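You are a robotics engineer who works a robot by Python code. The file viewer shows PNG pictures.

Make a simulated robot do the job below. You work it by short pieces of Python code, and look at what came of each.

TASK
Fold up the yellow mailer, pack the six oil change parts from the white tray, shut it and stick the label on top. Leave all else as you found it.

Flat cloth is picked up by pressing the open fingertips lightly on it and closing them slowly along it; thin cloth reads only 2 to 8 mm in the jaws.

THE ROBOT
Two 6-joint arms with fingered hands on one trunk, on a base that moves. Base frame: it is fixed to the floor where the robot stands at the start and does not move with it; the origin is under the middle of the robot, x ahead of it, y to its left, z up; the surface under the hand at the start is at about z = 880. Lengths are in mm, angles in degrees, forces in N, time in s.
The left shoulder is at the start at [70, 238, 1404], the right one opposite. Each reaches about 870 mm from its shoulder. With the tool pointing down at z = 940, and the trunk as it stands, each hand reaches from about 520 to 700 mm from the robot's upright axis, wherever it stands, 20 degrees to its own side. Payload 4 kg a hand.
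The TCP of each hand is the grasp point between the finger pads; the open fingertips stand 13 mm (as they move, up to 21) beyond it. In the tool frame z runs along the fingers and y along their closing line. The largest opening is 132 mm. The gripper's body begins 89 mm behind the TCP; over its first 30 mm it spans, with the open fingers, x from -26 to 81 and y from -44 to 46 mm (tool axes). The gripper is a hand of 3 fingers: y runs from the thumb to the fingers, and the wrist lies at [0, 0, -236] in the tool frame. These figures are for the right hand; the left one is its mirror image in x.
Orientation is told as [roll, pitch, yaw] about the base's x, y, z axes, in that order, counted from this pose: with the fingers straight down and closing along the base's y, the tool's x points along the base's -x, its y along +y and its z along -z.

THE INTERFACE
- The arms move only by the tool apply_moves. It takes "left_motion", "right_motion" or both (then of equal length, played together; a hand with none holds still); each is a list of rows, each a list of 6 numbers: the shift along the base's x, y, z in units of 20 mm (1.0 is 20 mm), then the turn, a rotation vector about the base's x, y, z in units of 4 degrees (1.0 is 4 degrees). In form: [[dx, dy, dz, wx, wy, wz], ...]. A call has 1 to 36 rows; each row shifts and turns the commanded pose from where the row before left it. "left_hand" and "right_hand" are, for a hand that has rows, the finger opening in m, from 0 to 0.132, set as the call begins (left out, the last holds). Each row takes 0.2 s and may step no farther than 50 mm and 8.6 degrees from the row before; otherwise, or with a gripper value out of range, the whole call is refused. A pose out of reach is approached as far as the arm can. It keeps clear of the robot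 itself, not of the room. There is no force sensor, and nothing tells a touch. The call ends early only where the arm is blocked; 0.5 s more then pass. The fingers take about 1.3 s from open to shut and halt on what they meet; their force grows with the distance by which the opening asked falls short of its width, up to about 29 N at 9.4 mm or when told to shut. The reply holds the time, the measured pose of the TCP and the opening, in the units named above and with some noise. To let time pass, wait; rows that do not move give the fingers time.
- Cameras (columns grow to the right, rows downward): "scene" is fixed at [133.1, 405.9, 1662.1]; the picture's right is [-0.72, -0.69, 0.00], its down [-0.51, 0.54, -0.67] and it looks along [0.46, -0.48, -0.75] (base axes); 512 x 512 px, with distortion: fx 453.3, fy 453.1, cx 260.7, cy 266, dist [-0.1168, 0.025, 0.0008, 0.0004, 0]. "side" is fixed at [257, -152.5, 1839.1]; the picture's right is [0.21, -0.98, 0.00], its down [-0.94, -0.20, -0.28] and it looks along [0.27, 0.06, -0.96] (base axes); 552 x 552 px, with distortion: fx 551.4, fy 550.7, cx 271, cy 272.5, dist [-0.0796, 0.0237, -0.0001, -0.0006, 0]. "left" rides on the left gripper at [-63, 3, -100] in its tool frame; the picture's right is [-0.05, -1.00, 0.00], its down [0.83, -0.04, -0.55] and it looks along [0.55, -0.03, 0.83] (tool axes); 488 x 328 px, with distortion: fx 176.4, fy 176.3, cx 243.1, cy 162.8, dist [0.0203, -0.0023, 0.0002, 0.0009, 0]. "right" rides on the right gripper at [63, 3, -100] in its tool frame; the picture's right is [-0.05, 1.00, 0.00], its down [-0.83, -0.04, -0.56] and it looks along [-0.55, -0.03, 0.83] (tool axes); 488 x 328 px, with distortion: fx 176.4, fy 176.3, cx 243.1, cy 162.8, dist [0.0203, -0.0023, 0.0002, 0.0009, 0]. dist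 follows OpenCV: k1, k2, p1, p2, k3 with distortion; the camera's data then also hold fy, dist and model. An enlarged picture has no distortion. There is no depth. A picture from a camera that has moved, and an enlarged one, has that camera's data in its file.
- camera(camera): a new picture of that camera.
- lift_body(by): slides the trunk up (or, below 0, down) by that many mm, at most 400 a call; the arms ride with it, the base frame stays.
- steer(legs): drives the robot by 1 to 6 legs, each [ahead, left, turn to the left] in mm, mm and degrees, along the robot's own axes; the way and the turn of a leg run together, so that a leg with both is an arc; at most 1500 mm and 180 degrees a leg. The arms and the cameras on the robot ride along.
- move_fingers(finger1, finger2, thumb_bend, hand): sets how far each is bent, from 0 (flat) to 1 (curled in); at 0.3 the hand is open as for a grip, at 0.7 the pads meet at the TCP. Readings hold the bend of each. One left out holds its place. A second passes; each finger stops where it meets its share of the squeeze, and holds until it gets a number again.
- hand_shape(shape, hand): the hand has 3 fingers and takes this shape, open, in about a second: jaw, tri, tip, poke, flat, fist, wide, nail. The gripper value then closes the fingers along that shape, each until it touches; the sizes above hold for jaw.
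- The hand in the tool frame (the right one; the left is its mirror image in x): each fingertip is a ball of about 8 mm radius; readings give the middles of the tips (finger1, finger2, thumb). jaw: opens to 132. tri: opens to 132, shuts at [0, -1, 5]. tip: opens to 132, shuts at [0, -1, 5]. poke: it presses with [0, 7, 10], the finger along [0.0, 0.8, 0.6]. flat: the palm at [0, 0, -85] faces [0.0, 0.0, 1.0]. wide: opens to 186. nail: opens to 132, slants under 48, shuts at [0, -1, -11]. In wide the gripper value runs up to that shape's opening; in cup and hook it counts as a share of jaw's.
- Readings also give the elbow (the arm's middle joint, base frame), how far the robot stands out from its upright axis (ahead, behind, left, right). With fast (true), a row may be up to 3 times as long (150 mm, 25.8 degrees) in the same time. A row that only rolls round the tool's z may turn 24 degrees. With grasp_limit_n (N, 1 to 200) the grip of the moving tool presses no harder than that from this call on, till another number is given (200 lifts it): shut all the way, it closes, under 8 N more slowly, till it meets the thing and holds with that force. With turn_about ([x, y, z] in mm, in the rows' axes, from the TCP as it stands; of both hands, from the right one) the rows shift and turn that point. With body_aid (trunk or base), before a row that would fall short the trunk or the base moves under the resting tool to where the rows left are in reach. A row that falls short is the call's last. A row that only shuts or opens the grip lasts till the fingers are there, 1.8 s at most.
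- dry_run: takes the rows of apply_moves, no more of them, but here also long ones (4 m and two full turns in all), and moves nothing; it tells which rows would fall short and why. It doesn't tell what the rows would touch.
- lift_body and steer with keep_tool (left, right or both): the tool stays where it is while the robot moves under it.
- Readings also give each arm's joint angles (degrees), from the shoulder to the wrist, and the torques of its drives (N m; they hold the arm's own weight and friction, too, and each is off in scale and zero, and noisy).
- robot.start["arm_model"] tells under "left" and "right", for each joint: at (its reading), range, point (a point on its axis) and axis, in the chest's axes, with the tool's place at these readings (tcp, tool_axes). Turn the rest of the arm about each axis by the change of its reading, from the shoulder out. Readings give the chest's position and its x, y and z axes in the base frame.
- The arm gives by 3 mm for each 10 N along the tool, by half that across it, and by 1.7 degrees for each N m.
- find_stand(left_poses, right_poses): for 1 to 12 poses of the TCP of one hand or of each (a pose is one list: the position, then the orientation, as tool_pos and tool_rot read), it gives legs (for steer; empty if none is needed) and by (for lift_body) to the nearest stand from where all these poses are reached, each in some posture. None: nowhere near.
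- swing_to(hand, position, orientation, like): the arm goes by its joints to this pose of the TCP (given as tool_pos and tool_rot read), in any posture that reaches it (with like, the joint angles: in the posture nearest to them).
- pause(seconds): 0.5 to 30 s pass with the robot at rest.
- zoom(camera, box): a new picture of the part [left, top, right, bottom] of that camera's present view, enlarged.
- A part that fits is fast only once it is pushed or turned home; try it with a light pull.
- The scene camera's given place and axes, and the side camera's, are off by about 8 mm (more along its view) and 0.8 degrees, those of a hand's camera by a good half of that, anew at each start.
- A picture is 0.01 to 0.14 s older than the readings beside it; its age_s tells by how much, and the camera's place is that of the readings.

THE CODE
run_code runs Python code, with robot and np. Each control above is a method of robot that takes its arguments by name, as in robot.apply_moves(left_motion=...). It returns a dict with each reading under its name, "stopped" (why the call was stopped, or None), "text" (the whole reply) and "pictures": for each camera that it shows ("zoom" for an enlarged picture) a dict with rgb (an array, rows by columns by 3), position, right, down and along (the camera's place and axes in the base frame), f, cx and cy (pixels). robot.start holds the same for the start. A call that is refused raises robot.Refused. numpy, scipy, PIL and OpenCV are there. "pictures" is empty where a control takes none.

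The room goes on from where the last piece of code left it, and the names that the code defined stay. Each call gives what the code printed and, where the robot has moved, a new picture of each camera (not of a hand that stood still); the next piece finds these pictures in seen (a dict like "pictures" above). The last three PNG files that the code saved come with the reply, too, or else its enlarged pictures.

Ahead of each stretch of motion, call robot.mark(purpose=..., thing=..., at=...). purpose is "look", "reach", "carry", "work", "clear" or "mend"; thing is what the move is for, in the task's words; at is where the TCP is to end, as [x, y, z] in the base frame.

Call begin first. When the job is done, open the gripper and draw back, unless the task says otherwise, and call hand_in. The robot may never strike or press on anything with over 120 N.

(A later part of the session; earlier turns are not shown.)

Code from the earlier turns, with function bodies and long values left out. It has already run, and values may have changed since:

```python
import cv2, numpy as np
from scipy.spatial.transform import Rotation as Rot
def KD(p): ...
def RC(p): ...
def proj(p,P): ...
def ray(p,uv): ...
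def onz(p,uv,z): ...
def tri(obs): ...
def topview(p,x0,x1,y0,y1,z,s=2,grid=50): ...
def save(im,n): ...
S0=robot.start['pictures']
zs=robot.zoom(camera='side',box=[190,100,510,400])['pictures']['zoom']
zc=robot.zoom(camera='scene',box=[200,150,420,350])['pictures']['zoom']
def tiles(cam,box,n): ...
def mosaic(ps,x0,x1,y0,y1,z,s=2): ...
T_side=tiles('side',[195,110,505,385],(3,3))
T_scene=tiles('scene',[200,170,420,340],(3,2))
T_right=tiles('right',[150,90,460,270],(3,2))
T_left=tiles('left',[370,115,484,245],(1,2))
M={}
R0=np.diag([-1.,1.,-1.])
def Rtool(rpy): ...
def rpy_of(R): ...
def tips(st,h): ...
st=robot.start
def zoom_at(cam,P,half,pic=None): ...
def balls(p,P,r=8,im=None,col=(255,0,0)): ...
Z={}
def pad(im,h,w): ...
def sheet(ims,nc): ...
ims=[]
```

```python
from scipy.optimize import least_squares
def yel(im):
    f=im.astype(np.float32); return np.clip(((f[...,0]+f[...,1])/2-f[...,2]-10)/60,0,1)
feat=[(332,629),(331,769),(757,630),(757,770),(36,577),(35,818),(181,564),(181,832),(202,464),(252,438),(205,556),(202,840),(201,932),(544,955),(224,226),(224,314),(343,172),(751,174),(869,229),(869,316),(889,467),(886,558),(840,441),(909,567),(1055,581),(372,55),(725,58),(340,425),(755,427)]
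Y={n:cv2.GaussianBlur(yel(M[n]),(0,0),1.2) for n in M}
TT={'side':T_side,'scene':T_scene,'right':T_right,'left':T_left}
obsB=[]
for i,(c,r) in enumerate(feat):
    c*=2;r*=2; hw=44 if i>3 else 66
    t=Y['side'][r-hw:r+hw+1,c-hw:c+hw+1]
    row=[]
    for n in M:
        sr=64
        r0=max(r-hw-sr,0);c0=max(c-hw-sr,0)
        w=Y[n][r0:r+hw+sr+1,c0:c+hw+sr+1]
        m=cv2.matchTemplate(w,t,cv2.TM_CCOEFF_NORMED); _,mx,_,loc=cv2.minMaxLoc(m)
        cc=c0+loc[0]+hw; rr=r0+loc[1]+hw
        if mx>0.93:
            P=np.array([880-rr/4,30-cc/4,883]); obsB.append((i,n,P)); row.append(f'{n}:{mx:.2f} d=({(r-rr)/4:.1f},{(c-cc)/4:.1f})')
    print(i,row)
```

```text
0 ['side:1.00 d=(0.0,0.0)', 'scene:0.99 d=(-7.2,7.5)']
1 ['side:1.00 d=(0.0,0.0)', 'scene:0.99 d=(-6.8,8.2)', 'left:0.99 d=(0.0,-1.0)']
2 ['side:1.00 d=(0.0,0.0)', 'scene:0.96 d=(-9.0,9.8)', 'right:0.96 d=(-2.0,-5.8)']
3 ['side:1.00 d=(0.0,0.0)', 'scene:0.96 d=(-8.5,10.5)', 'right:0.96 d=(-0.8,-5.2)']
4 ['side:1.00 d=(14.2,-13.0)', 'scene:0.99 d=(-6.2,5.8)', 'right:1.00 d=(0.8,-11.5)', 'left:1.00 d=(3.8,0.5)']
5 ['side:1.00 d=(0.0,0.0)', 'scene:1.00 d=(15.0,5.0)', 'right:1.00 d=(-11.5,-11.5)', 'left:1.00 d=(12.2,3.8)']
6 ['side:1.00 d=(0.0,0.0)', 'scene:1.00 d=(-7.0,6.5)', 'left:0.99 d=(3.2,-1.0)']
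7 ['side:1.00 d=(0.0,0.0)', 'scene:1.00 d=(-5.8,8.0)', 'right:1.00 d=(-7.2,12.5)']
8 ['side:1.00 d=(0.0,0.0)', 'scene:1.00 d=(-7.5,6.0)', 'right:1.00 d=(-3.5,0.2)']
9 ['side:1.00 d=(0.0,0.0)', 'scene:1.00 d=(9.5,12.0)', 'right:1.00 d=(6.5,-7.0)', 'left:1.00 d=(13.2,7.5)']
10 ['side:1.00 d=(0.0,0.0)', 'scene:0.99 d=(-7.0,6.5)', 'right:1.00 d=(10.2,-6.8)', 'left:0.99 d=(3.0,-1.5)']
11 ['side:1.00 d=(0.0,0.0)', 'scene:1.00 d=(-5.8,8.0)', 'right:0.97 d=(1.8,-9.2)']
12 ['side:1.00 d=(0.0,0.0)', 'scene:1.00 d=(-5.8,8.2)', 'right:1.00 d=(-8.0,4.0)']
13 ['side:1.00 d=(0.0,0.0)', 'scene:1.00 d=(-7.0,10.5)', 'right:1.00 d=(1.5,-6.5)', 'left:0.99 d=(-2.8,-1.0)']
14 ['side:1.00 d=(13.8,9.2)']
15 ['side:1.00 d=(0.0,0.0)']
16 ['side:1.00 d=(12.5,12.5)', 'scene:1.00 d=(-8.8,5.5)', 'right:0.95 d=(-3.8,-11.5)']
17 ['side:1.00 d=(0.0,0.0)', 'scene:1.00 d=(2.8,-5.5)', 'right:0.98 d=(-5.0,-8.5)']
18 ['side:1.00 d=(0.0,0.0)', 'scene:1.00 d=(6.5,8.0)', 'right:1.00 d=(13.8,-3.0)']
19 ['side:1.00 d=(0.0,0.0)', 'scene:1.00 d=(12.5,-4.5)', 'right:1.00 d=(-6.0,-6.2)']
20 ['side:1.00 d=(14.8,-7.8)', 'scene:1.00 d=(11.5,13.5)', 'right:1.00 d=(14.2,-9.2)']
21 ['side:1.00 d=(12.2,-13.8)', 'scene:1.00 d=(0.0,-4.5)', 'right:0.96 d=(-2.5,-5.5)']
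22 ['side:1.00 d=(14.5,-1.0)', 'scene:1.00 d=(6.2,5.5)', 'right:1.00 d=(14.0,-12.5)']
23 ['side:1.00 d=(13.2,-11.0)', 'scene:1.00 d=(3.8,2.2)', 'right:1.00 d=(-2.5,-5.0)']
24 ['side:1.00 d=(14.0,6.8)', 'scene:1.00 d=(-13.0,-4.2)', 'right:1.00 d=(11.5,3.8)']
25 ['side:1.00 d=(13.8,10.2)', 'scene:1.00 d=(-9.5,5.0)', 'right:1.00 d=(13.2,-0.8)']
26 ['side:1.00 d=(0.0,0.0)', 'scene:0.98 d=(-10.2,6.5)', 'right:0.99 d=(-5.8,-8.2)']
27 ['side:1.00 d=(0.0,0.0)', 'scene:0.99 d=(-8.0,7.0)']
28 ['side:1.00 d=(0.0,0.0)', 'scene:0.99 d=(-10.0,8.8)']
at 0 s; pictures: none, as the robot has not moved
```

```python
obsB=[]
for i,(c,r) in enumerate(feat):
    c*=2;r*=2; hw=44 if i>3 else 66
    t=Y['side'][r-hw:r+hw+1,c-hw:c+hw+1]
    row=[]
    for n in M:
        sr=56
        r0=max(r-hw-sr,0);c0=max(c-hw-sr,0)
        w=Y[n][r0:r+hw+sr+1,c0:c+hw+sr+1]
        m=cv2.matchTemplate(w,t,cv2.TM_SQDIFF)/t.size; mx,_,loc,_=cv2.minMaxLoc(m)
        cc=c0+loc[0]+hw; rr=r0+loc[1]+hw
        if mx<0.006:
            P=np.array([880-rr/4,30-cc/4,883]); obsB.append((i,n,P)); row.append(f'{n}:{mx:.3f} d=({(r-rr)/4:.1f},{(c-cc)/4:.1f})')
    print(i,row[1:])
# observations as rays in the nominal camera frame
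def camray(p,uv): return RC(p)@ray(p,[uv])[0]
tipobs=[]
tr=tips(st,'right');tl=tips(st,'left')
def addtip(cam,p,P,pred_obs):
    for pred,ob in pred_obs:
        uv=proj(p,P); k=np.argmin(np.linalg.norm(uv-np.array(pred),axis=1))
        tipobs.append((cam,P[k],camray(p,uv[k]+np.array(ob)-np.array(pred))))
addtip('side',Z['side_r'],tr,[((75,189),(78,214)),((62,283),(63,307))])
addtip('scene',Z['scene_r'],tr,[((152,316),(168,353)),((212,347),(229,385)),((400,132),(415,171))])
addtip('side',Z['side_l'],tl,[((297,249),(296,274)),((271,320),(270,343))])
addtip('side',Z['side_lt'],tl,[((279,279),(275,304))])
addtip('scene',Z['scene_l'],tl,[((284,282),(306,310))])
addtip('right',Z['rightf'],tr,[((271,94),(218,52)),((228,240),(175,203))])
addtip('right',Z['rightt'],tr,[((245,166),(229,117))])
addtip('left',Z['leftf'],tl,[((218,93),(168,95)),((268,239),(222,248))])
addtip('left',Z['leftt'],tl,[((250,165),(242,175))])
cams=['side','scene','right','left']
NOM={n:TT[n][0] for n in cams}
def resid(v,verbose=False):
    C={}
    for k,n in enumerate(cams):
        R=RC(NOM[n]); d=v[6*k:6*k+3]; w=v[6*k+3:6*k+6]
        C[n]=(NOM[n]['position']+R.T@d, Rot.from_rotvec(np.radians(w)).as_matrix()@R)
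    z=v[24]; F=v[25:].reshape(-1,2); out=[]
    for i,n,P in obsB:
        dn=RC(NOM[n])@(P-NOM[n]['position']); pos,R=C[n]; d=R.T@dn
        Q=pos+d*(z-pos[2])/d[2]; out+=list((Q[:2]-F[i])/0.4)
    for n,P,dn in tipobs:
        pos,R=C[n]; d=R.T@dn; e=np.cross(P-pos,d); out+=list(e/1.2)
        if verbose: print(n,e)
    for k,n in enumerate(cams):
        s=1 if k<2 else 0.55
        out+=list(v[6*k:6*k+3]/(np.array([6,6,10])*s))+list(v[6*k+3:6*k+6]/(0.6*s))
    out.append((z-883)/4)
    return np.array(out)
v0=np.r_[np.zeros(24),883,np.array([[880-r/2,30-c/2] for c,r in feat]).ravel()]
sol=least_squares(resid,v0,loss='soft_l1'); v=sol.x
np.set_printoptions(precision=2)
print(v[:24].reshape(4,6),v[24]); resid(v,True); print(np.sqrt(np.mean(sol.fun**2)))
cov=np.linalg.inv(sol.jac.T@sol.jac); print(np.sqrt(np.diag(cov))[24:29])
print(v[25:].reshape(-1,2))
```

```text
0 ['scene:0.003 d=(-7.2,7.5)']
1 ['scene:0.002 d=(-6.8,8.2)']
2 []
3 []
4 ['scene:0.002 d=(-6.2,5.8)', 'right:0.000 d=(0.8,-11.5)', 'left:0.000 d=(3.8,0.5)']
5 ['right:0.001 d=(2.0,-10.8)']
6 ['scene:0.001 d=(-7.0,6.5)']
7 ['scene:0.001 d=(-6.0,8.0)', 'right:0.005 d=(1.5,-9.5)']
8 ['scene:0.000 d=(-7.5,6.0)']
9 ['scene:0.000 d=(-7.8,6.2)']
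10 ['scene:0.004 d=(-7.0,6.5)', 'left:0.002 d=(3.0,-1.5)']
11 ['scene:0.002 d=(-5.8,8.0)']
12 ['scene:0.000 d=(-5.8,8.2)', 'right:0.000 d=(2.8,-9.0)']
13 ['scene:0.002 d=(-7.0,10.5)', 'right:0.002 d=(1.5,-6.5)', 'left:0.002 d=(-3.0,-1.0)']
14 []
15 []
16 ['scene:0.002 d=(-8.8,5.5)']
17 ['scene:0.001 d=(-10.8,7.0)']
18 ['scene:0.000 d=(-11.0,7.8)', 'right:0.001 d=(-5.2,-6.5)']
19 ['scene:0.000 d=(-10.5,8.2)', 'right:0.001 d=(-6.0,-6.2)']
20 ['scene:0.000 d=(-10.0,9.2)', 'right:0.001 d=(-3.2,-5.5)']
21 ['scene:0.005 d=(-9.8,9.8)']
22 ['scene:0.000 d=(-10.0,9.2)', 'right:0.001 d=(-3.2,-5.8)']
23 ['scene:0.002 d=(-10.0,10.0)', 'right:0.002 d=(-2.5,-5.0)']
24 ['scene:0.000 d=(-10.5,11.0)', 'right:0.001 d=(-3.2,-3.5)']
25 ['scene:0.001 d=(-9.5,5.0)', 'right:0.002 d=(-5.2,-11.0)']
26 ['right:0.003 d=(-5.8,-8.2)']
27 ['scene:0.002 d=(-8.0,7.2)']
28 ['scene:0.001 d=(-10.0,8.5)']
[[ -3.97  -4.58  -1.57  -0.12  -0.27  -0.08]
 [ -3.15 -11.18  -3.68  -0.01   0.16   0.34]
 [  5.17   5.83  -3.66   0.03  -0.07   0.25]
 [  2.38  -1.75   4.48   0.08  -0.43   0.43]] 883.5485498392503
side [-0.71  0.21 -0.16]
side [-0.14  0.11 -0.04]
scene [-0.46 -0.29  0.13]
scene [-0.54 -0.01 -0.19]
scene [ 0.46 -0.05  0.25]
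side [-0.32  0.21 -0.04]
side [-0.13 -0.31 -0.23]
side [0.57 0.25 0.37]
scene [-0.34 -0.26 -0.22]
right [0.24 0.56 0.45]
right [-0.22 -0.08 -0.19]
right [ 0.95  0.81 -0.08]
left [ 0.05  0.02 -0.01]
left [ 0.29  0.21 -0.06]
left [ 0.39 -0.53  0.16]
0.4347407317869844
[0.78 0.65 0.58 0.59 0.57]
[[ 572.42 -135.57]
 [ 502.11 -134.85]
 [ 571.56 -348.87]
 [ 501.22 -348.64]
 [ 598.83   12.82]
 [ 477.65   13.56]
 [ 605.09  -59.88]
 [ 470.45  -59.46]
 [ 655.27  -70.6 ]
 [ 668.32  -95.65]
 [ 609.16  -72.02]
 [ 466.67  -70.03]
 [ 420.42  -69.47]
 [ 408.46 -241.39]
 [ 774.89  -81.85]
 [ 730.67  -81.74]
 [ 802.06 -141.6 ]
 [ 800.74 -346.7 ]
 [ 773.12 -405.92]
 [ 729.21 -405.8 ]
 [ 653.57 -415.55]
 [ 607.75 -413.88]
 [ 666.64 -390.76]
 [ 603.2  -425.41]
 [ 595.96 -498.61]
 [ 860.64 -156.37]
 [ 859.45 -333.73]
 [ 674.88 -139.49]
 [ 673.5  -348.23]]
at 0 s; pictures: none, as the robot has not moved
```

```python
CAL={n:v[6*k:6*k+6].copy() for k,n in enumerate(cams)}
def fix(p,n):
    q=dict(p); R=RC(p); d=CAL[n][:3]; w=CAL[n][3:]
    q['position']=np.array(p['position'],float)+R.T@d
    R2=Rot.from_rotvec(np.radians(w)).as_matrix()@R
    q['right'],q['down'],q['along']=R2; return q
def cam(n): return fix(robot.camera(camera=n)['pictures'][n],n)
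def zoom(n,box): return fix(robot.zoom(camera=n,box=[int(b) for b in box])['pictures']['zoom'],n)
def zoomP(n,P,half):
    pic=cam(n); uv=proj(pic,P).mean(0); h,w=pic['rgb'].shape[:2]
    hx=half; hy=half*h/w
    u=min(max(uv[0],hx),w-hx); vv=min(max(uv[1],hy),h-hy)
    return zoom(n,[u-hx,vv-hy,u+hx,vv+hy])
F0={n:fix(S0[n],n) for n in cams}
print('bench front',onz(F0['side'],[(20,323),(200,350),(400,382),(540,402)],880.5))
print('bench front (right cam)',onz(F0['right'],[(30,110),(240,89),(470,63)],880.5))
for z in (0,200,300,400): print(z,'base',onz(F0['side'],[(215,427),(167,451),(250,470)],z).round(0).tolist(), onz(F0['right'],[(322,13)],z).round(0))
print('floor line',onz(F0['side'],[(100,367),(300,398),(480,425)],0))
a=topview(F0['scene'],330,900,-950,250,881,0.9,50); save(a,'a.png')
zr=zoom('right',[300,100,488,328]); zt=zoom('right',[20,100,208,328])
save(sheet([zt['rgb'],zr['rgb']],2),'b.png'); print(zr['rgb'].shape)
```

```text
bench front [[ 345.48  326.74  880.5 ]
 [ 368.75   -1.5   880.5 ]
 [ 387.27 -352.88  880.5 ]
 [ 402.63 -600.17  880.5 ]]
bench front (right cam) [[ 399.99 -686.99  880.5 ]
 [ 381.63 -346.38  880.5 ]
 [ 364.94  -23.8   880.5 ]]
0 base [[235.0, 24.0, 0.0], [129.0, 157.0, 0.0], [129.0, -116.0, 0.0]] [[216.  62.   0.]]
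200 base [[238.0, 6.0, 200.0], [143.0, 124.0, 200.0], [143.0, -119.0, 200.0]] [[235.  -6. 200.]]
300 base [[239.0, -4.0, 300.0], [150.0, 108.0, 300.0], [150.0, -121.0, 300.0]] [[244. -41. 300.]]
400 base [[241.0, -13.0, 400.0], [157.0, 91.0, 400.0], [158.0, -123.0, 400.0]] [[253. -75. 400.]]
floor line [[ 340.65  445.69    0.  ]
 [ 384.24 -226.11    0.  ]
 [ 418.98 -822.33    0.  ]]
(327, 488, 3)
at 0 s; pictures: a.png, b.png
```

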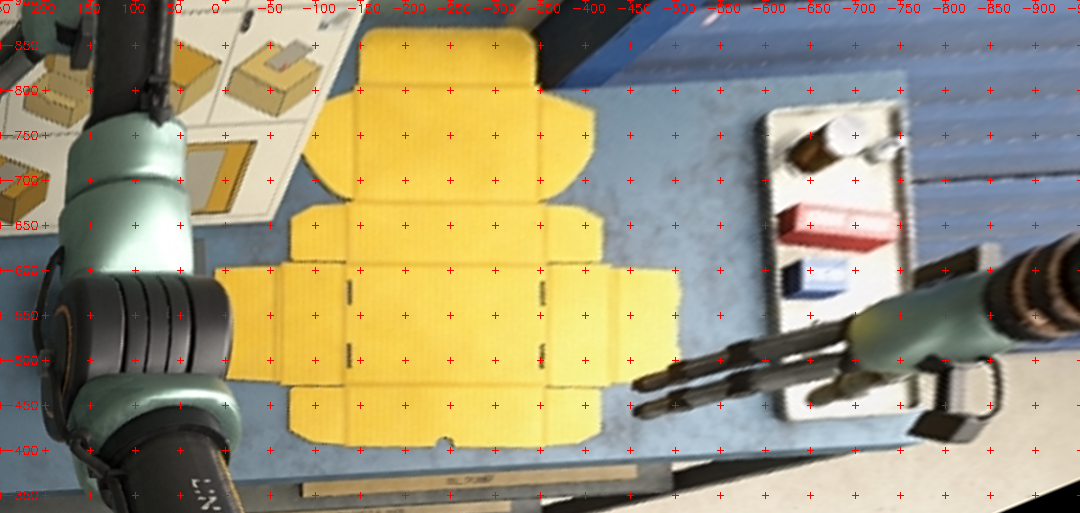

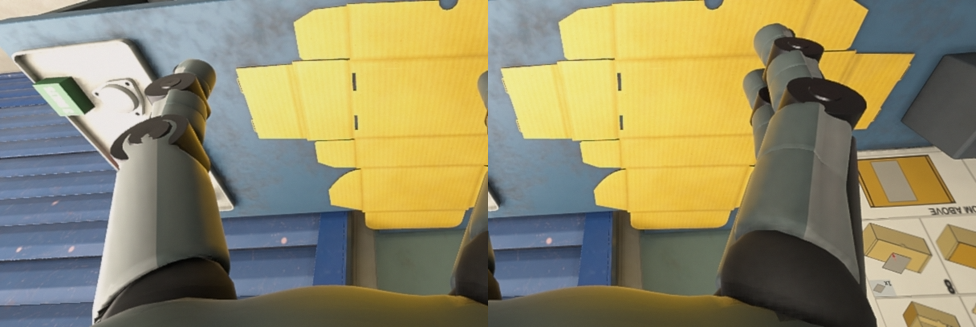

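```python
def to_tool(st,h,P): return (np.atleast_2d(P)-np.array(st[h+'_tool_pos']))@Rtool(st[h+'_tool_rot'])
def on_toolx(p,st,h,uv,x):
    R=Rtool(st[h+'_tool_rot']); o=to_tool(st,h,p['position'])[0]; d=ray(p,uv)@R
    return o+d*((x-o[0])/d[:,0])[:,None]
print(on_toolx(fix(Z['rightf'],'right'),st,'right',[(297,66),(388,229)],22))
print(on_toolx(fix(Z['rightt'],'right'),st,'right',[(142,140),(90,295)],10))
print(on_toolx(fix(Z['leftt'],'left'),st,'left',[(339,218)],-10))
p=fix(Z['side_lt'],'side'); print(on_toolx(p,st,'left',[(155,222),(226,289),(303,327),(308,293),(30,110)],10), on_toolx(p,st,'left',[(303,309),(301,328)],0))
p=fix(Z['scene_r'],'scene'); print(on_toolx(p,st,'right',[(270,348),(314,255),(365,115)],22))
print(tri([(fix(Z['scene_r'],'scene'),(217,400)),(fix(Z['side_r'],'side'),(33,303))]), to_tool(st,'right',tri([(fix(Z['scene_r'],'scene'),(217,400)),(fix(Z['side_r'],'side'),(33,303))])[0]))
AM=robot.start['arm_model']
IDX=[0,1,3,4,5,6]
def fk(h,q,pts=False):
    m=AM[h]; R=np.eye(3); t=np.zeros(3); P=[]
    for j in range(7):
        p=np.array(m['point'][j]); P.append(R@p+t)
        if j==2: continue
        a=np.array(m['axis'][j]); a=a/np.linalg.norm(a)
        Rj=Rot.from_rotvec(a*np.radians(q[j]-m['at'][j])).as_matrix()
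        t=R@(p-Rj@p)+t; R=R@Rj
    tcp=R@np.array(m['tcp'])+t; Rt=R@np.array(m['tool_axes']).T
    return (tcp,Rt,np.array(P)) if pts else (tcp,Rt)
def ik(h,pos,R,chest,q0):
    lo=np.array([AM[h]['range'][j][0] for j in IDX]);hi=np.array([AM[h]['range'][j][1] for j in IDX])
    def f(x):
        q=np.zeros(7);q[IDX]=x; p,Rt=fk(h,q)
        return np.r_[p+chest-pos,3*np.degrees(Rot.from_matrix(Rt@R.T).as_rotvec())]
    s=least_squares(f,np.clip(np.array(q0)[IDX],lo+1e-3,hi-1e-3),bounds=(lo,hi),max_nfev=60)
    q=np.zeros(7);q[IDX]=s.x; return q,np.linalg.norm(s.fun)
def ik_all(h,pos,R,chest,n=14):
    rng=np.random.default_rng(0); out=[]
    lo=np.array([r[0] for r in AM[h]['range']]);hi=np.array([r[1] for r in AM[h]['range']])
    for i in range(n):
        q,e=ik(h,pos,R,chest,lo+(hi-lo)*rng.random(7))
        if e<1 and not any(np.abs(q-o).max()<3 for o in out): out.append(q)
    return out
for h in ('left','right'):
    print(h,fk(h,st[h+'_joint angles'],True))
```

```text
[[ 22.    66.72 -21.84]
 [ 22.    56.96 -51.03]]
[[ 10.   -69.31 -17.57]
 [ 10.   -57.08 -45.43]]
[[-10.   -70.29 -18.96]]
[[ 10.   -57.05 -49.72]
 [ 10.   -68.95 -17.78]
 [ 10.   -87.95  -3.42]
 [ 10.   -94.32 -25.42]
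 [ 10.   -36.97 -97.94]] [[  0.   -82.96   6.15]
 [  0.   -79.52  18.82]]
[[  22.     77.95  -21.28]
 [  22.     67.98  -55.14]
 [  22.     67.43 -110.65]]
(array([ 374.43, -264.79, 1058.21]), array([0.11, 0.11])) [[11.76 80.99  6.96]]
left (array([ 650.38,  238.69, -382.74]), array([[-1.,  0.,  0.],
       [ 0.,  1.,  0.],
       [-0.,  0., -1.]]), array([[  65.7 ,  168.8 ,    0.5 ],
       [  65.7 ,  238.6 ,    0.5 ],
       [ 140.51,  238.55,  -59.89],
       [ 333.83,  238.47, -177.65],
       [ 438.63,  238.41, -187.62],
       [ 649.22,  238.49, -146.34],
       [ 649.41,  238.53, -201.34]]))
right (array([ 380.08, -345.  , -335.78]), array([[-1.  , -0.  ,  0.01],
       [-0.  ,  1.  , -0.  ],
       [-0.01, -0.  , -1.  ]]), array([[  65.7 , -167.  ,    0.8 ],
       [  65.7 , -236.8 ,    0.8 ],
       [ 111.57, -300.4 ,   56.32],
       [ 241.81, -449.  ,  166.79],
       [ 302.52, -426.76,   83.66],
       [ 378.47, -344.96,  -99.49],
       [ 378.87, -344.97, -154.48]]))
at 0 s; pictures: none, as the robot has not moved
```

```python
def unit(a): a=np.array(a,float); return a/np.linalg.norm(a)
def Rab(a,b):
    z=unit(a); y=np.array(b,float); y=unit(y-z*(y@z)); return np.c_[np.cross(y,z),y,z]
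def tiltdir(t,psi): t=np.radians(t);psi=np.radians(psi); return np.array([np.sin(t)*np.cos(psi),np.sin(t)*np.sin(psi),-np.cos(t)])
def Rscoop(t,psi,low='f'):
    a=tiltdir(t,psi); up=tiltdir(t+90,psi)
    return Rab(a,-up if low=='f' else up)
def ik_down(h,pos,R,chest):
    best=[]
    for q0 in ([30,0,0,70,0,-80,0],[30,0,0,70,0,-80,120],[30,0,0,70,0,-80,-120],[30,0,0,70,90,-60,0],[30,0,0,70,-90,-60,0],[30,0,0,70,0,60,0]):
        q,e=ik(h,pos,R,chest,q0)
        if e<1.5 and q[1]<90 and not any(np.abs(q-o).max()<3 for o in best): best.append(q)
    return best
def show(h,name,pos,R,stands):
    print(name)
    for s in stands:
        qs=ik_down(h,np.array(pos,float),R,np.array([4+s[0],s[1],1404.5+s[2]]))
        print('   ',s,[np.round(q[IDX]).astype(int).tolist() for q in qs])
stands=[(0,-200,0),(0,-200,60),(0,-242,60),(40,-242,60)]
Rh=Rab(tiltdir(42,-90),[1,0,0]); print('cam dir L',-Rh[:,0])
Rh=Rab(tiltdir(42,-90),[-1,0,0]); print('cam dir L',-Rh[:,0])
show('left','hold',[530,-235,890],Rh,stands)
show('right','front scoop',[420,-300,915],Rscoop(45,8),stands)
show('right','front end',[510,-300,965],Rscoop(45,8),stands)
show('right','ear scoop',[632,-400,915],Rscoop(50,85),stands)
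show('right','ear end',[590,-395,925],Rab(tiltdir(55,90),[1,0,0]),stands)
show('right','side scoop',[537,-480,915],Rscoop(50,90),stands)
show('right','side scoop thumb',[537,-480,915],Rscoop(50,90,'t'),stands)
show('right','side pinch',[537,-350,915],Rscoop(0,90),stands)
show('right','side pinch thumb out',[537,-350,915],Rscoop(0,90,'t'),stands)
```

```text
cam dir L [-0.   -0.74  0.67]
cam dir L [-0.    0.74 -0.67]
hold
    (0, -200, 0) [[24, -13, 59, -150, 81, 1]]
    (0, -200, 60) [[30, -11, 38, 35, -68, 172], [29, -11, 39, -145, 68, -8]]
    (0, -242, 60) [[27, -7, 43, 37, -72, 171], [27, -7, 43, -143, 72, -9]]
    (40, -242, 60) [[17, -8, 58, -145, 77, -6]]
front scoop
    (0, -200, 0) []
    (0, -200, 60) []
    (0, -242, 60) []
    (40, -242, 60) []
front end
    (0, -200, 0) []
    (0, -200, 60) []
    (0, -242, 60) []
    (40, -242, 60) []
ear scoop
    (0, -200, 0) []
    (0, -200, 60) []
    (0, -242, 60) []
    (40, -242, 60) []
ear end
    (0, -200, 0) []
    (0, -200, 60) []
    (0, -242, 60) []
    (40, -242, 60) [[41, 10, 18, 63, -81, -31], [41, 10, 17, -117, 81, 149]]
side scoop
    (0, -200, 0) [[33, 23, 39, 66, -94, 67], [33, 23, 39, -114, 94, -113]]
    (0, -200, 60) []
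    (0, -242, 60) [[44, 17, 11, 61, -82, 53], [44, 17, 11, -119, 82, -127]]
    (40, -242, 60) [[24, 19, 44, 66, -88, 66], [24, 19, 44, -114, 88, -114]]
side scoop thumb
    (0, -200, 0) [[33, 23, 39, 66, -94, -113], [33, 23, 39, -114, 94, 67]]
    (0, -200, 60) []
    (0, -242, 60) [[44, 17, 11, 61, -82, -127], [44, 17, 11, -119, 82, 53]]
    (40, -242, 60) [[24, 19, 44, 66, -88, -114], [24, 19, 44, -114, 88, 66]]
side pinch
    (0, -200, 0) [[23, -12, 76, -11, -99, 93]]
    (0, -200, 60) [[23, -10, 65, -9, -89, 94]]
    (0, -242, 60) [[25, -15, 61, -14, -87, 97]]
    (40, -242, 60) [[16, -17, 73, -16, -90, 95], [16, -17, 73, 164, 90, -85]]
side pinch thumb out
    (0, -200, 0) [[23, -12, 76, -11, -99, -87]]
    (0, -200, 60) [[23, -10, 65, -9, -89, -86]]
    (0, -242, 60) [[25, -15, 61, -14, -87, -83]]
    (40, -242, 60) [[16, -17, 73, -16, -90, -85], [16, -17, 73, 164, 90, 95]]
at 0 s; pictures: none, as the robot has not moved
```

```python
def Rx(a): a=np.radians(a);c,s=np.cos(a),np.sin(a); return np.array([[1,0,0],[0,c,-s],[0,s,c]])
def Ry(a): a=np.radians(a);c,s=np.cos(a),np.sin(a); return np.array([[c,0,s],[0,1,0],[-s,0,c]])
def Rz(a): a=np.radians(a);c,s=np.cos(a),np.sin(a); return np.array([[c,-s,0],[s,c,0],[0,0,1]])
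SG={'left':1,'right':-1}
SH={'left':np.array([65.7,238.6,.5]),'right':np.array([65.7,-236.8,.8])}
E0=np.array([29.8,0,-320.5]);FA=np.array([-29.9,0,-315.5])
def Rarm(h,q): return Ry(-q[0])@Rx(SG[h]*q[1])@Ry(-q[3])
ROFF={}
for h in SG:
    q=AM[h]['at']; ROFF[h]=(Rarm(h,q)@Rz(q[4])@Ry(-q[5])@Rz(q[6])).T@np.array(AM[h]['tool_axes']).T
    U,_,Vt=np.linalg.svd(ROFF[h]); ROFF[h]=np.round(U@Vt); print(ROFF[h])
LO=np.array([-66,-23,-1e3,2,-164,-115,-172.]);HI=np.array([170,147,1e3,144,164,115,172.])
_q4=np.linspace(11,150,600); _d=np.array([np.linalg.norm(E0+Ry(-a)@FA) for a in _q4])
def wrap(a): return (a+180)%360-180
def aik(h,pos,R,stand,up=False):
    bx,by,hd,dz=stand; Rb=Rz(hd)
    W=Rb.T@(np.array(pos,float)-236.3*R[:,2]-np.array([bx,by,1404.5+dz]))-np.array([5.5,0,0])-SH[h]; Rl=Rb.T@R
    d=np.linalg.norm(W); mreach=_d[0]-d
    q4=np.interp(-d,-_d,_q4); L=E0+Ry(-q4)@FA
    s=SG[h]*W[1]/(-L[2]); q2=np.degrees(np.arcsin(np.clip(s,-1,1)))
    if abs(s)>1: mreach=min(mreach,(1-abs(s))*200)
    if up: q2=180-q2
    V=Rx(SG[h]*q2)@L
    q1=wrap(np.degrees(np.arctan2(W[0],-W[2])-np.arctan2(V[0],-V[2])))
    q=np.array([q1,q2,0,q4,0,0,0.]); Mx=Rarm(h,q).T@Rl@ROFF[h].T
    b=np.degrees(np.arccos(np.clip(Mx[2,2],-1,1))); a=np.degrees(np.arctan2(Mx[1,2],Mx[0,2])); c=np.degrees(np.arctan2(Mx[2,1],-Mx[2,0]))
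    out=[]
    for (a_,b_,c_) in ((a,-b,c),(wrap(a+180),b,wrap(c+180))):
        qq=q.copy(); qq[4:]=a_,b_,c_; out.append((qq,min(np.min(qq-LO),np.min(HI-qq),mreach/2)))
    return out
for h,up in (('left',False),('right',True)):
    print(aik(h,st[h+'_tool_pos'],Rtool(st[h+'_tool_rot']),(-1,-1.3,0,0),up))
def best_stand(poses,bxs=range(-40,101,20),bys=range(-340,-59,20),hds=(0,),dzs=range(-160,81,20),top=5,flip={'left':0,'right':0}):
    res=[]
    for bx in bxs:
        for by in bys:
            for hd in hds:
                for dz in dzs:
                    m=1e9
                    for h,p,R in poses:
                        m=min(m,aik(h,p,R,(bx,by,hd,dz))[flip[h]][1])
                        if m<-10: break
                    res.append((round(m,1),bx,by,hd,dz))
    res.sort(reverse=True); return res[:top]
def showq(poses,stand):
    for h,p,R in poses:
        q,m=aik(h,p,R,stand)[0]; print(h,np.round(p),np.round(q[IDX]).astype(int),round(m,1))
Rh=Rab(tiltdir(42,-80),[-1,0,0]); print(-Rh[:,0]); 
Rh=Rab(tiltdir(42,-70),[1,0,0]); print(-Rh[:,0])
PA=[('left',[530,-235,890],Rscoop(42,-80)@Rz(90)),('right',[415,-310,890],Rscoop(15,8)),('right',[510,-310,955],Rscoop(15,8))]
print(-(PA[0][2])[:,0])
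PB=[('right',[632,-400,890],Rscoop(15,85)),('right',[637,-385,915],Rscoop(45,75)),('right',[590,-395,925],Rab(tiltdir(55,80),[1,0,0]))]
PD=[('right',[537,-480,890],Rscoop(15,90)),('right',[537,-350,915],Rscoop(5,90))]
print(best_stand(PA));print(best_stand(PA+PB));print(best_stand(PA+PB+PD))
```

```text
[[-0.  1. -0.]
 [ 1. -0. -0.]
 [-0. -0. -1.]]
[[ 1. -0.  1.]
 [-1. -1.  0.]
 [ 0. -1. -0.]]
[(array([ 51.63,  -0.19,   0.  ,  48.04,  -0.22, -99.67,  90.11]), np.float64(15.332948635178724)), (array([ 51.63,  -0.19,   0.  ,  48.04, 179.78,  99.67, -89.89]), np.float64(-15.780448931732849))]
[(array([-40.82, 139.85,   0.  , 124.25, 124.85, -68.82,   1.71]), np.float64(7.151802096936194)), (array([ -40.82,  139.85,    0.  ,  124.25,  -55.15,   68.82, -178.29]), np.float64(-6.288632422462342))]
[ 0.    0.75 -0.66]
[-0.   -0.76  0.65]
[ 0.13 -0.73  0.67]
[(np.float64(-10.0), 0, -100, 0, -140), (np.float64(-10.0), -20, -60, 0, -120), (np.float64(-10.1), 100, -80, 0, 20), (np.float64(-10.1), 100, -100, 0, 0), (np.float64(-10.1), 80, -80, 0, 0)]
[(np.float64(-10.0), 0, -100, 0, -140), (np.float64(-10.0), -20, -60, 0, -120), (np.float64(-10.1), 100, -80, 0, 20), (np.float64(-10.1), 100, -100, 0, 0), (np.float64(-10.1), 80, -80, 0, 0)]
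[(np.float64(-10.0), 0, -100, 0, -140), (np.float64(-10.0), -20, -60, 0, -120), (np.float64(-10.1), 100, -80, 0, 20), (np.float64(-10.1), 100, -100, 0, 0), (np.float64(-10.1), 80, -80, 0, 0)]
at 0 s; pictures: none, as the robot has not moved
```

```python
for h in SG:
    q=AM[h]['at']; s=SG[h]; Mx=(Rarm(h,q)@Rz(s*q[4])@Ry(-q[5])@Rz(s*q[6])).T@np.array(AM[h]['tool_axes']).T
    print(Mx); ROFF[h]=np.round(Mx)
def aik(h,pos,R,stand,up=False):
    bx,by,hd,dz=stand; Rb=Rz(hd)
    W=Rb.T@(np.array(pos,float)-236.3*R[:,2]-np.array([bx,by,1404.5+dz]))-np.array([4.5,0,0])-SH[h]; Rl=Rb.T@R
    d=np.linalg.norm(W); mreach=_d[0]-d
    q4=np.interp(-d,-_d,_q4); L=E0+Ry(-q4)@FA
    s=SG[h]*W[1]/(-L[2]); q2=np.degrees(np.arcsin(np.clip(s,-1,1)))
    if abs(s)>1: mreach=min(mreach,(1-abs(s))*200)
    if up: q2=180-q2
    V=Rx(SG[h]*q2)@L
    q1=wrap(np.degrees(np.arctan2(W[0],-W[2])-np.arctan2(V[0],-V[2])))
    q=np.array([q1,q2,0,q4,0,0,0.]); Mx=Rarm(h,q).T@Rl@ROFF[h].T
    b=np.degrees(np.arccos(np.clip(Mx[2,2],-1,1))); a=np.degrees(np.arctan2(Mx[1,2],Mx[0,2])); c=np.degrees(np.arctan2(Mx[2,1],-Mx[2,0]))
    out=[]
    for (a_,b_,c_) in ((a,-b,c),(wrap(a+180),b,wrap(c+180))):
        qq=q.copy(); qq[4:]=SG[h]*a_,b_,SG[h]*c_; out.append((qq,float(min(np.min(qq-LO),np.min(HI-qq),mreach/2))))
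    return out
for h,up in (('left',False),('right',True)):
    print(aik(h,st[h+'_tool_pos'],Rtool(st[h+'_tool_rot']),(-1,-1.3,0,0),up)[0])
showq(PA+PB+PD,(40,-160,0,0))
showq([('left',[530,-235,890],Rscoop(42,-80)@Rz(a)) for a in (0,45,90,135,180,-90)],(40,-160,0,0))
showq([('right',[415,-310,890],Rscoop(15,8)@Rz(a)) for a in (0,180)],(40,-160,0,0))
```

```text
[[-0.  1. -0.]
 [ 1. -0. -0.]
 [-0. -0. -1.]]
[[ 0.  1. -0.]
 [ 1. -0. -0.]
 [-0. -0. -1.]]
(array([ 51.92,  -0.19,   0.  ,  47.49,  -0.22, -99.42,  90.11]), 15.584874366675834)
(array([-40.93, 140.12,   0.  , 124.05, 103.47, -29.84, -44.06]), 6.882584318355782)
left [ 530 -235  890] [ 10 -21  75  20 -76   9] 1.6
right [ 415 -310  890] [-19 -22 117 -17 -81 162] 0.6
right [ 510 -310  955] [  1 -19 110 -16 -95 166] 3.9
right [ 632 -400  890] [ 34   7  54  21 -88  90] 22.2
right [ 637 -385  915] [ 30  16  51  59 -81  88] 19.1
right [ 590 -395  925] [ 24  21  54  74 -86 -15] 22.1
right [ 537 -480  890] [ 16  20  77  34 -95  87] 20.0
right [ 537 -350  915] [  15   -4   88    1 -104   91] 11.4
left [ 530 -235  890] [ 10 -21  75  20 -76  99] 1.6
left [ 530 -235  890] [ 10 -21  75  20 -76  54] 1.6
left [ 530 -235  890] [ 10 -21  75  20 -76   9] 1.6
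left [ 530 -235  890] [ 10 -21  75  20 -76 -36] 1.6
left [ 530 -235  890] [ 10 -21  75  20 -76 -81] 1.6
left [ 530 -235  890] [  10  -21   75   20  -76 -171] 0.9
right [ 415 -310  890] [-19 -22 117 -17 -81 162] 0.6
right [ 415 -310  890] [-19 -22 117 -17 -81 -18] 0.6
at 0 s; pictures: none, as the robot has not moved
```

```python
Rh=Rscoop(45,-88)@Rz(90)
PA=[('left',[530,-235,890],Rh),('right',[415,-320,890],Rscoop(12,10)),('right',[510,-320,955],Rscoop(12,10))]
print(best_stand(PA));print(best_stand(PA+PB));print(best_stand(PA+PB+PD))
print(best_stand(PA+PB+PD,bxs=range(-20,61,20),bys=range(-260,-59,20),hds=(-20,-10,10,20),dzs=range(-100,81,20)))
```

```text
[(5.7, 100, -160, 0, 80), (5.6, 40, -160, 0, 20), (5.5, 80, -160, 0, 80), (5.5, 80, -160, 0, 60), (5.5, 60, -160, 0, 40)]
[(5.7, 100, -160, 0, 80), (5.6, 40, -160, 0, 20), (5.5, 80, -160, 0, 80), (5.5, 80, -160, 0, 60), (5.5, 60, -160, 0, 40)]
[(5.7, 100, -160, 0, 80), (5.6, 40, -160, 0, 20), (5.5, 80, -160, 0, 80), (5.5, 80, -160, 0, 60), (5.5, 60, -160, 0, 40)]
[(4.2, 60, -100, -10, -20), (3.7, 40, -100, -10, -40), (3.0, 60, -100, -10, -40), (2.9, 60, -100, -10, 0), (2.2, 40, -100, -10, -60)]
at 0 s; pictures: none, as the robot has not moved
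```

```python
from scipy.spatial import cKDTree
from scipy.interpolate import PchipInterpolator
from scipy.spatial.transform import Slerp
from matplotlib.path import Path as MPath
```

```text
Traceback (most recent call last):
  File "code17", line 5, in <module>
    from matplotlib.path import Path as MPath
ModuleNotFoundError: No module named 'matplotlib'
at 0 s; pictures: none, as the robot has not moved
```

```python
TZ=880.7; TH=2.5
BOX=dict(c=np.array([536.8,-242.0]),yaw=-0.3)
ANG=dict(F=0,B=0,lid=0,tuck=0,FL=0,FR=0,BL=0,BR=0,DL=0,DR=0,SL=0,SR=0,RL=0,RR=0,IL=0,IR=0)
def panels(A=None,B=None):
    """name -> (R,t,poly); local u outward from hinge, v along hinge, w inside normal"""
    A={**ANG,**(A or {})}; B=B or BOX
    Rb=Rz(B['yaw']); tb=np.r_[B['c'],TZ+TH/2]; out={}
    out['base']=(Rb,tb,np.array([[66.5,113.2],[-66.5,113.2],[-66.5,-113.2],[66.5,-113.2]]))
    def child(par,org,yaw,ang,poly,name):
        R,t,_=out[par]; out[name]=(R@Rz(yaw)@Ry(-ang),t+R@np.r_[org,0],np.array(poly,float))
    rect=lambda L,w:[[0,w],[L,w],[L,-w],[0,-w]]
    child('base',[-66.5,0],180,A['F'],[[0,110.7],[68.3,110.7],[68.3,10.5],[61,7],[58,0],[61,-7],[68.3,-10.5],[68.3,-110.7],[0,-110.7]],'F')
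    child('base',[66.5,0],0,A['B'],rect(68.7,110.7),'B')
    ear=np.array([[0,3],[57.5,3],[61.7,7.5],[61.7,51.5],[37,64.5],[0,66.8]])
    for w,s,n in (('B',1,'BL'),('B',-1,'BR'),('F',1,'FR'),('F',-1,'FL')):
        child(w,[0,s*110.7],90*s,A[n],ear*[1,-s],n)
    child('B',[68.7,0],0,A['lid'],rect(129,102.5),'lid')
    child('lid',[129,0],0,A['tuck'],[[0,97.4],[42,97.4],[53,94.5],[60.5,87],[63,76],[63,-76],[60.5,-87],[53,-94.5],[42,-97.4],[0,-97.4]],'tuck')
    df=np.array([[0,2],[14,6],[27,15],[40,29],[59.5,57.5],[59.5,101.5],[0,122]])
    for s,n in ((1,'L'),(-1,'R')):
        child('lid',[0,s*102.5],90*s,A['D'+n],df*[1,-s],'D'+n)
        child('base',[0,s*113.2],90*s,A['S'+n],rect(69.5,67.4),'S'+n)
        child('S'+n,[69.5,0],0,A['R'+n],rect(6.7,63.3),'R'+n)
        child('R'+n,[6.7,0],0,A['I'+n],[[0,63.3],[66.8,60.7],[66.8,48],[69.6,46],[69.6,24],[66.8,22],[66.8,-22],[69.6,-24],[69.6,-46],[66.8,-48],[66.8,-60.7],[0,-63.3]],'I'+n)
    return out
def ppt(name,u,v,w=0,A=None,B=None):
    R,t,_=panels(A,B)[name]; return t+R@np.array([u,v,w],float)
def draw(p,A=None,B=None,names=None,im=None,col=(255,0,0),w=0):
    im=p['rgb'].copy() if im is None else im
    for n,(R,t,poly) in panels(A,B).items():
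        if names and n not in names: continue
        P=t+np.c_[poly,np.full(len(poly),w)]@R.T; P=np.vstack([P,P[:1]])
        P=np.vstack([np.linspace(P[i],P[i+1],6) for i in range(len(P)-1)])
        uv=proj(p,P)
        for a,b in zip(uv[:-1],uv[1:]):
            if max(np.abs(a).max(),np.abs(b).max())<5000: cv2.line(im,tuple(np.round(a*16).astype(int)),tuple(np.round(b*16).astype(int)),col,1,cv2.LINE_AA,4)
    return im
_samp={}
def panel_pts(A=None,B=None,skip=()):
    P=[];N=[]
    for n,(R,t,poly) in panels(A,B).items():
        if n in skip: continue
        if n not in _samp:
            g=np.mgrid[poly[:,0].min():poly[:,0].max():4,poly[:,1].min():poly[:,1].max():4].reshape(2,-1).T
            g=g[[cv2.pointPolygonTest(poly.astype(np.float32),tuple(map(float,x)),False)>=0 for x in g]]
            e=np.vstack([np.linspace(poly[i],poly[(i+1)%len(poly)],int(np.linalg.norm(poly[i]-poly[(i+1)%len(poly)])/3)+2) for i in range(len(poly))])
            g=np.vstack([g,e]); _samp[n]=np.c_[g,np.zeros(len(g))]
        P.append(t+_samp[n]@R.T); N+=[n]*len(_samp[n])
    return np.vstack(P),np.array(N)
def digit(ty,tz):
    """joints (|y|,z) of a digit whose tip is at (ty,tz)"""
    b=np.array([33.,-100.]); L=np.array([57.3,31.4,24.3]); d=np.linalg.norm([ty-b[0],tz-b[1]])
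    ks=np.linspace(0,90,181)
    def ch(k): 
        a=np.radians([0,-0.6*k,-1.6*k]); return np.vstack([[0,0],np.cumsum(np.c_[L*np.sin(a),L*np.cos(a)],0)])
    k=np.interp(-d,[-np.linalg.norm(ch(k)[-1]) for k in ks],ks); c=ch(k)
    th=np.arctan2(ty-b[0],tz-b[1])-np.arctan2(c[-1,0],c[-1,1])
    return b+c@np.array([[np.cos(th),-np.sin(th)],[np.sin(th),np.cos(th)]])
_hs={}
def hand_local(h,w,shape='jaw'):
    key=(h,round(w),shape)
    if key in _hs: return _hs[key]
    ty=w/2+8.5; tz={'jaw':4.5+7*np.sin(np.pi*min(w,132)/132),'nail':-11+w*0.12 if w<=48 else -5+(w-48)*0.12,'wide':4.5 if w<132 else 4.5-(w-132)*0.32}[shape]
    J=digit(ty,tz); S=[];N=[]
    for nm,x,s in (('f1',12,1),('f2',-12,1),('th',0,-1)):
        for i,r in enumerate((11.5,10,8.7)):
            for f in np.linspace(0,1,(8,5,4)[i]):
                y,z=J[i]+(J[i+1]-J[i])*f; S.append([x,s*y,z,r]); N.append(nm+('tip' if i==2 and f>0.3 else ''))
    for z in (-105,-120):
        for y in (-26,-13,0,13,26):
            for x in (-8,8): S.append([x,y,z,20]);N.append('palm')
    for z,r in ((-140,35),(-160,35),(-180,38),(-200,38),(-236,50)): S.append([0,0,z,r]);N.append('wrist')
    for y in (-8,12): S.append([66,y,-108,17]);N.append('cam')
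    for f in (0.33,0.66): S.append([66-40*f,2,-108-45*f,9]);N.append('cam')
    S=np.array(S,float)
    if h=='left': S[:,0]*=-1
    _hs[key]=(S,np.array(N)); return _hs[key]
def hand_world(h,pos,R,w,shape='jaw'):
    S,N=hand_local(h,w,shape); return np.array(pos)+S[:,:3]@R.T,S[:,3],N
def clear_box(h,pos,R,w,A=None,shape='jaw',skip=('base',),B=None,top=3):
    C,r,N=hand_world(h,pos,R,w,shape); P,PN=panel_pts(A,B,skip)
    d,i=cKDTree(P).query(C); d=d-r-TH/2; out={}
    for k in np.argsort(d):
        out.setdefault(f'{N[k]}-{PN[i[k]]}',round(float(d[k]),1))
        if len(out)>=top: break
    k=np.argmin(C[:,2]-r); out[f'{N[k]}-table']=round(float(C[k,2]-r[k]-TZ),1)
    return out
def clear_hands(a,b):
    C,r,N=hand_world(*a);C2,r2,N2=hand_world(*b)
    D=np.linalg.norm(C[:,None]-C2[None],axis=2)-r[:,None]-r2[None]; i,j=np.unravel_index(D.argmin(),D.shape)
    return f'{N[i]}-{N2[j]}',round(float(D[i,j]),1)
CMD={}; LAST={'r':st}
def stand_now():
    r=LAST['r']; x,y,hd=r['robot x, y, heading']; return (x,y,hd,r['chest position'][2]-1404.5)
def meas(h,r=None):
    r=r or LAST['r']; return np.array(r[h+'_tool_pos'],float),Rtool(r[h+'_tool_rot'])
def sync(hs=('left','right')):
    for h in hs: CMD[h]=meas(h)
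def rotdiff(A,B): return np.degrees(Rot.from_matrix(A@B.T).as_rotvec())
def rep(r,hs=('left','right')):
    LAST['r']=r
    print('t',r['time_s'],'stopped',r['stopped'],'stand',np.round(stand_now(),1))
    for h in hs:
        p,R=meas(h)
        e=(f' err {p-CMD[h][0]} rot {rotdiff(R,CMD[h][1])}') if h in CMD else ''
        print(h,p,'w',r[h+'_width'],'q',np.round(np.array(r[h+'_joint angles'])[IDX]).astype(int),e)
def plan(start,wps,v=30,wv=7.5,n=None,ease=True,smooth=True):
    pts=[start]+[(np.array(p,float),R) for p,R in wps]
    c=[0]
    for (p,R),(q,Q) in zip(pts[:-1],pts[1:]): c.append(c[-1]+max(np.linalg.norm(q-p)/v,np.linalg.norm(rotdiff(Q,R))/wv,1e-3))
    c=np.array(c); P=np.array([p for p,_ in pts])
    n=n or max(1,int(np.ceil(c[-1]*(1.12 if smooth else 1)+(1 if ease and c[-1]>2 else 0))))
    wts=np.ones(n)
    if ease and n>3: wts[0]=wts[-1]=0.5
    s=np.minimum(np.cumsum(wts)/wts.sum()*c[-1],c[-1])
    pos=PchipInterpolator(c,P)(s) if smooth and len(pts)>2 else np.c_[[np.interp(s,c,P[:,k]) for k in range(3)]].T
    Rs=Slerp(c,Rot.from_matrix([R for _,R in pts]))(s).as_matrix()
    return list(zip(pos,Rs))
def rows_of(h,path):
    p,R=CMD[h]; rows=[]
    for q,Q in path:
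        rows.append([float(x) for x in np.r_[(q-p)/20,rotdiff(Q,R)/4]]); p,R=q,Q
    return rows
def margins(h,path,stand=None):
    out=[aik(h,p,R,stand or stand_now())[0] for p,R in path]
    Q=np.array([q for q,_ in out]); return round(min(m for _,m in out),1), np.abs(np.diff(Q,axis=0)).max(0)[IDX].round(0) if len(Q)>1 else 0
def play(left=None,right=None,lw=None,rw=None,dry=False,quiet=False,**kw):
    n=max(len(left or []),len(right or [])); a={}; P={}
    for h,path,w in (('left',left,lw),('right',right,rw)):
        if path is None and w is not None: path=[CMD[h]]
        if path is None: continue
        n=max(n,1); path=list(path)+[path[-1]]*(n-len(path)); P[h]=path
        a[h+'_motion']=rows_of(h,path)
        if w is not None and not dry: a[h+'_hand']=w/1000
    if dry:
        r=robot.dry_run(**a); print(r['text'][:700]); return r
    r=robot.apply_moves(**a,**kw)
    for h in P: CMD[h]=P[h][-1]
    LAST['r']=r
    if not quiet or r['stopped']: rep(r,tuple(P) if quiet else ('left','right'))
    if r['stopped']: print(r['text'][:600])
    return r
save(draw(fix(zs,'side'),w=TH/2),'a.png'); save(draw(fix(zc,'scene'),w=TH/2),'b.png')
print(digit(75,4.5),digit(8.5,4.5),digit(8.5,-11),sep='\n')
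showq(PA+PB+PD,(30,-160,0,0))
print(robot.find_stand(left_poses=[list(map(float,np.r_[p,rpy_of(R)])) for h,p,R in PA if h=='left'],right_poses=[list(map(float,np.r_[p,rpy_of(R)])) for h,p,R in PA+PB+PD if h=='right'])['text'])
```

```text
[[  33.   -100.  ]
 [  57.86  -48.38]
 [  69.23  -19.11]
 [  75.      4.5 ]]
[[  33.   -100.  ]
 [  34.52  -42.72]
 [  25.81  -12.55]
 [   8.5     4.5 ]]
[[  33.   -100.  ]
 [  44.68  -43.9 ]
 [  32.47  -14.97]
 [   8.5   -11.  ]]
left [ 530 -235  890] [ 17 -18  65  28 -79   2] 5.2
right [ 415 -320  890] [-15 -18 114 -14 -87 163] 4.8
right [ 510 -320  955] [  5 -15 107 -13 -99 166] 5.8
right [ 632 -400  890] [ 37   7  49  20 -86  90] 17.9
right [ 637 -385  915] [ 33  15  46  59 -80  86] 15.1
right [ 590 -395  925] [ 27  20  50  73 -86 -17] 18.3
right [ 537 -480  890] [ 18  19  75  33 -95  86] 20.3
right [ 537 -350  915] [  17   -4   86    1 -103   91] 12.1
legs: None
by: None
at 0 s; pictures: scene, side, a.png, b.png
```

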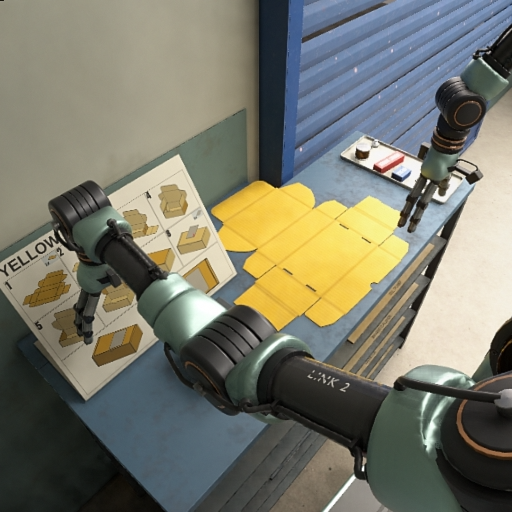

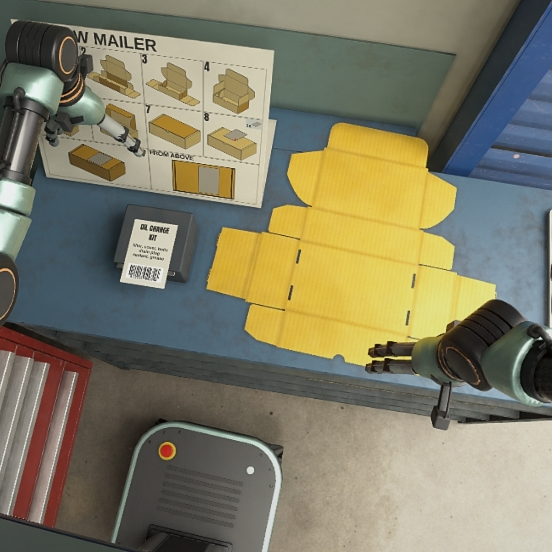

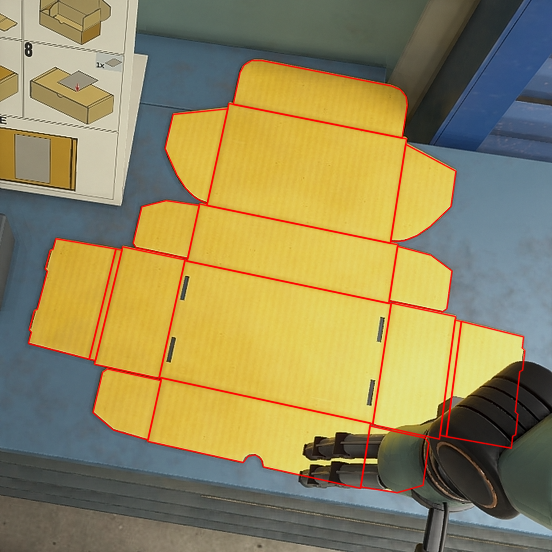

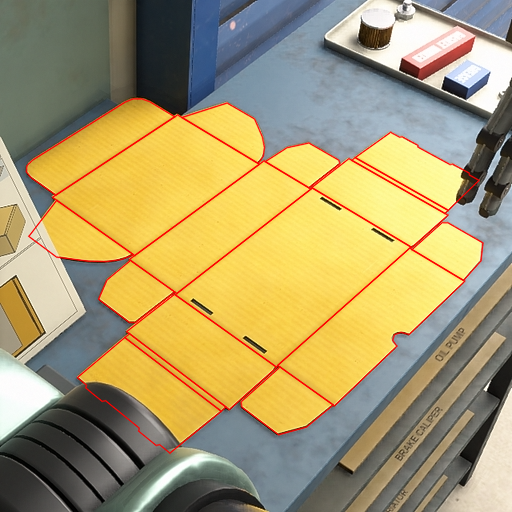

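```python
def fs(poses,stand):
    """test poses as if the robot stood at stand"""
    s0=stand_now(); a={}
    for h,p,R in poses:
        pl=Rz(stand[2]).T@(np.array(p,float)-[stand[0],stand[1],stand[3]]); Rl=Rz(stand[2]).T@R
        p2=Rz(s0[2])@pl+[s0[0],s0[1],s0[3]]; R2=Rz(s0[2])@Rl
        a.setdefault(h+'_poses',[]).append(list(map(float,np.r_[p2,rpy_of(R2)])))
    r=robot.find_stand(**a); return r.get('legs'),r.get('by')
for x in PA+PB+PD: print(x[0],x[1],fs([x],(30,-160,0,0)))
```

```text
left [530, -235, 890] ([[0.0, 0.0, -15.0]], -100.0)
right [415, -320, 890] ([[0.0, 75.0, 0.0]], 0.0)
right [510, -320, 955] ([[0.0, 75.0, 0.0]], 0.0)
right [632, -400, 890] ([[75.0, 0.0, 0.0]], -100.0)
right [637, -385, 915] ([[75.0, 0.0, 0.0]], -100.0)
right [590, -395, 925] ([], -200.0)
right [537, -480, 890] ([], -100.0)
right [537, -350, 915] ([], 0.0)
at 0 s; pictures: scene, side
```

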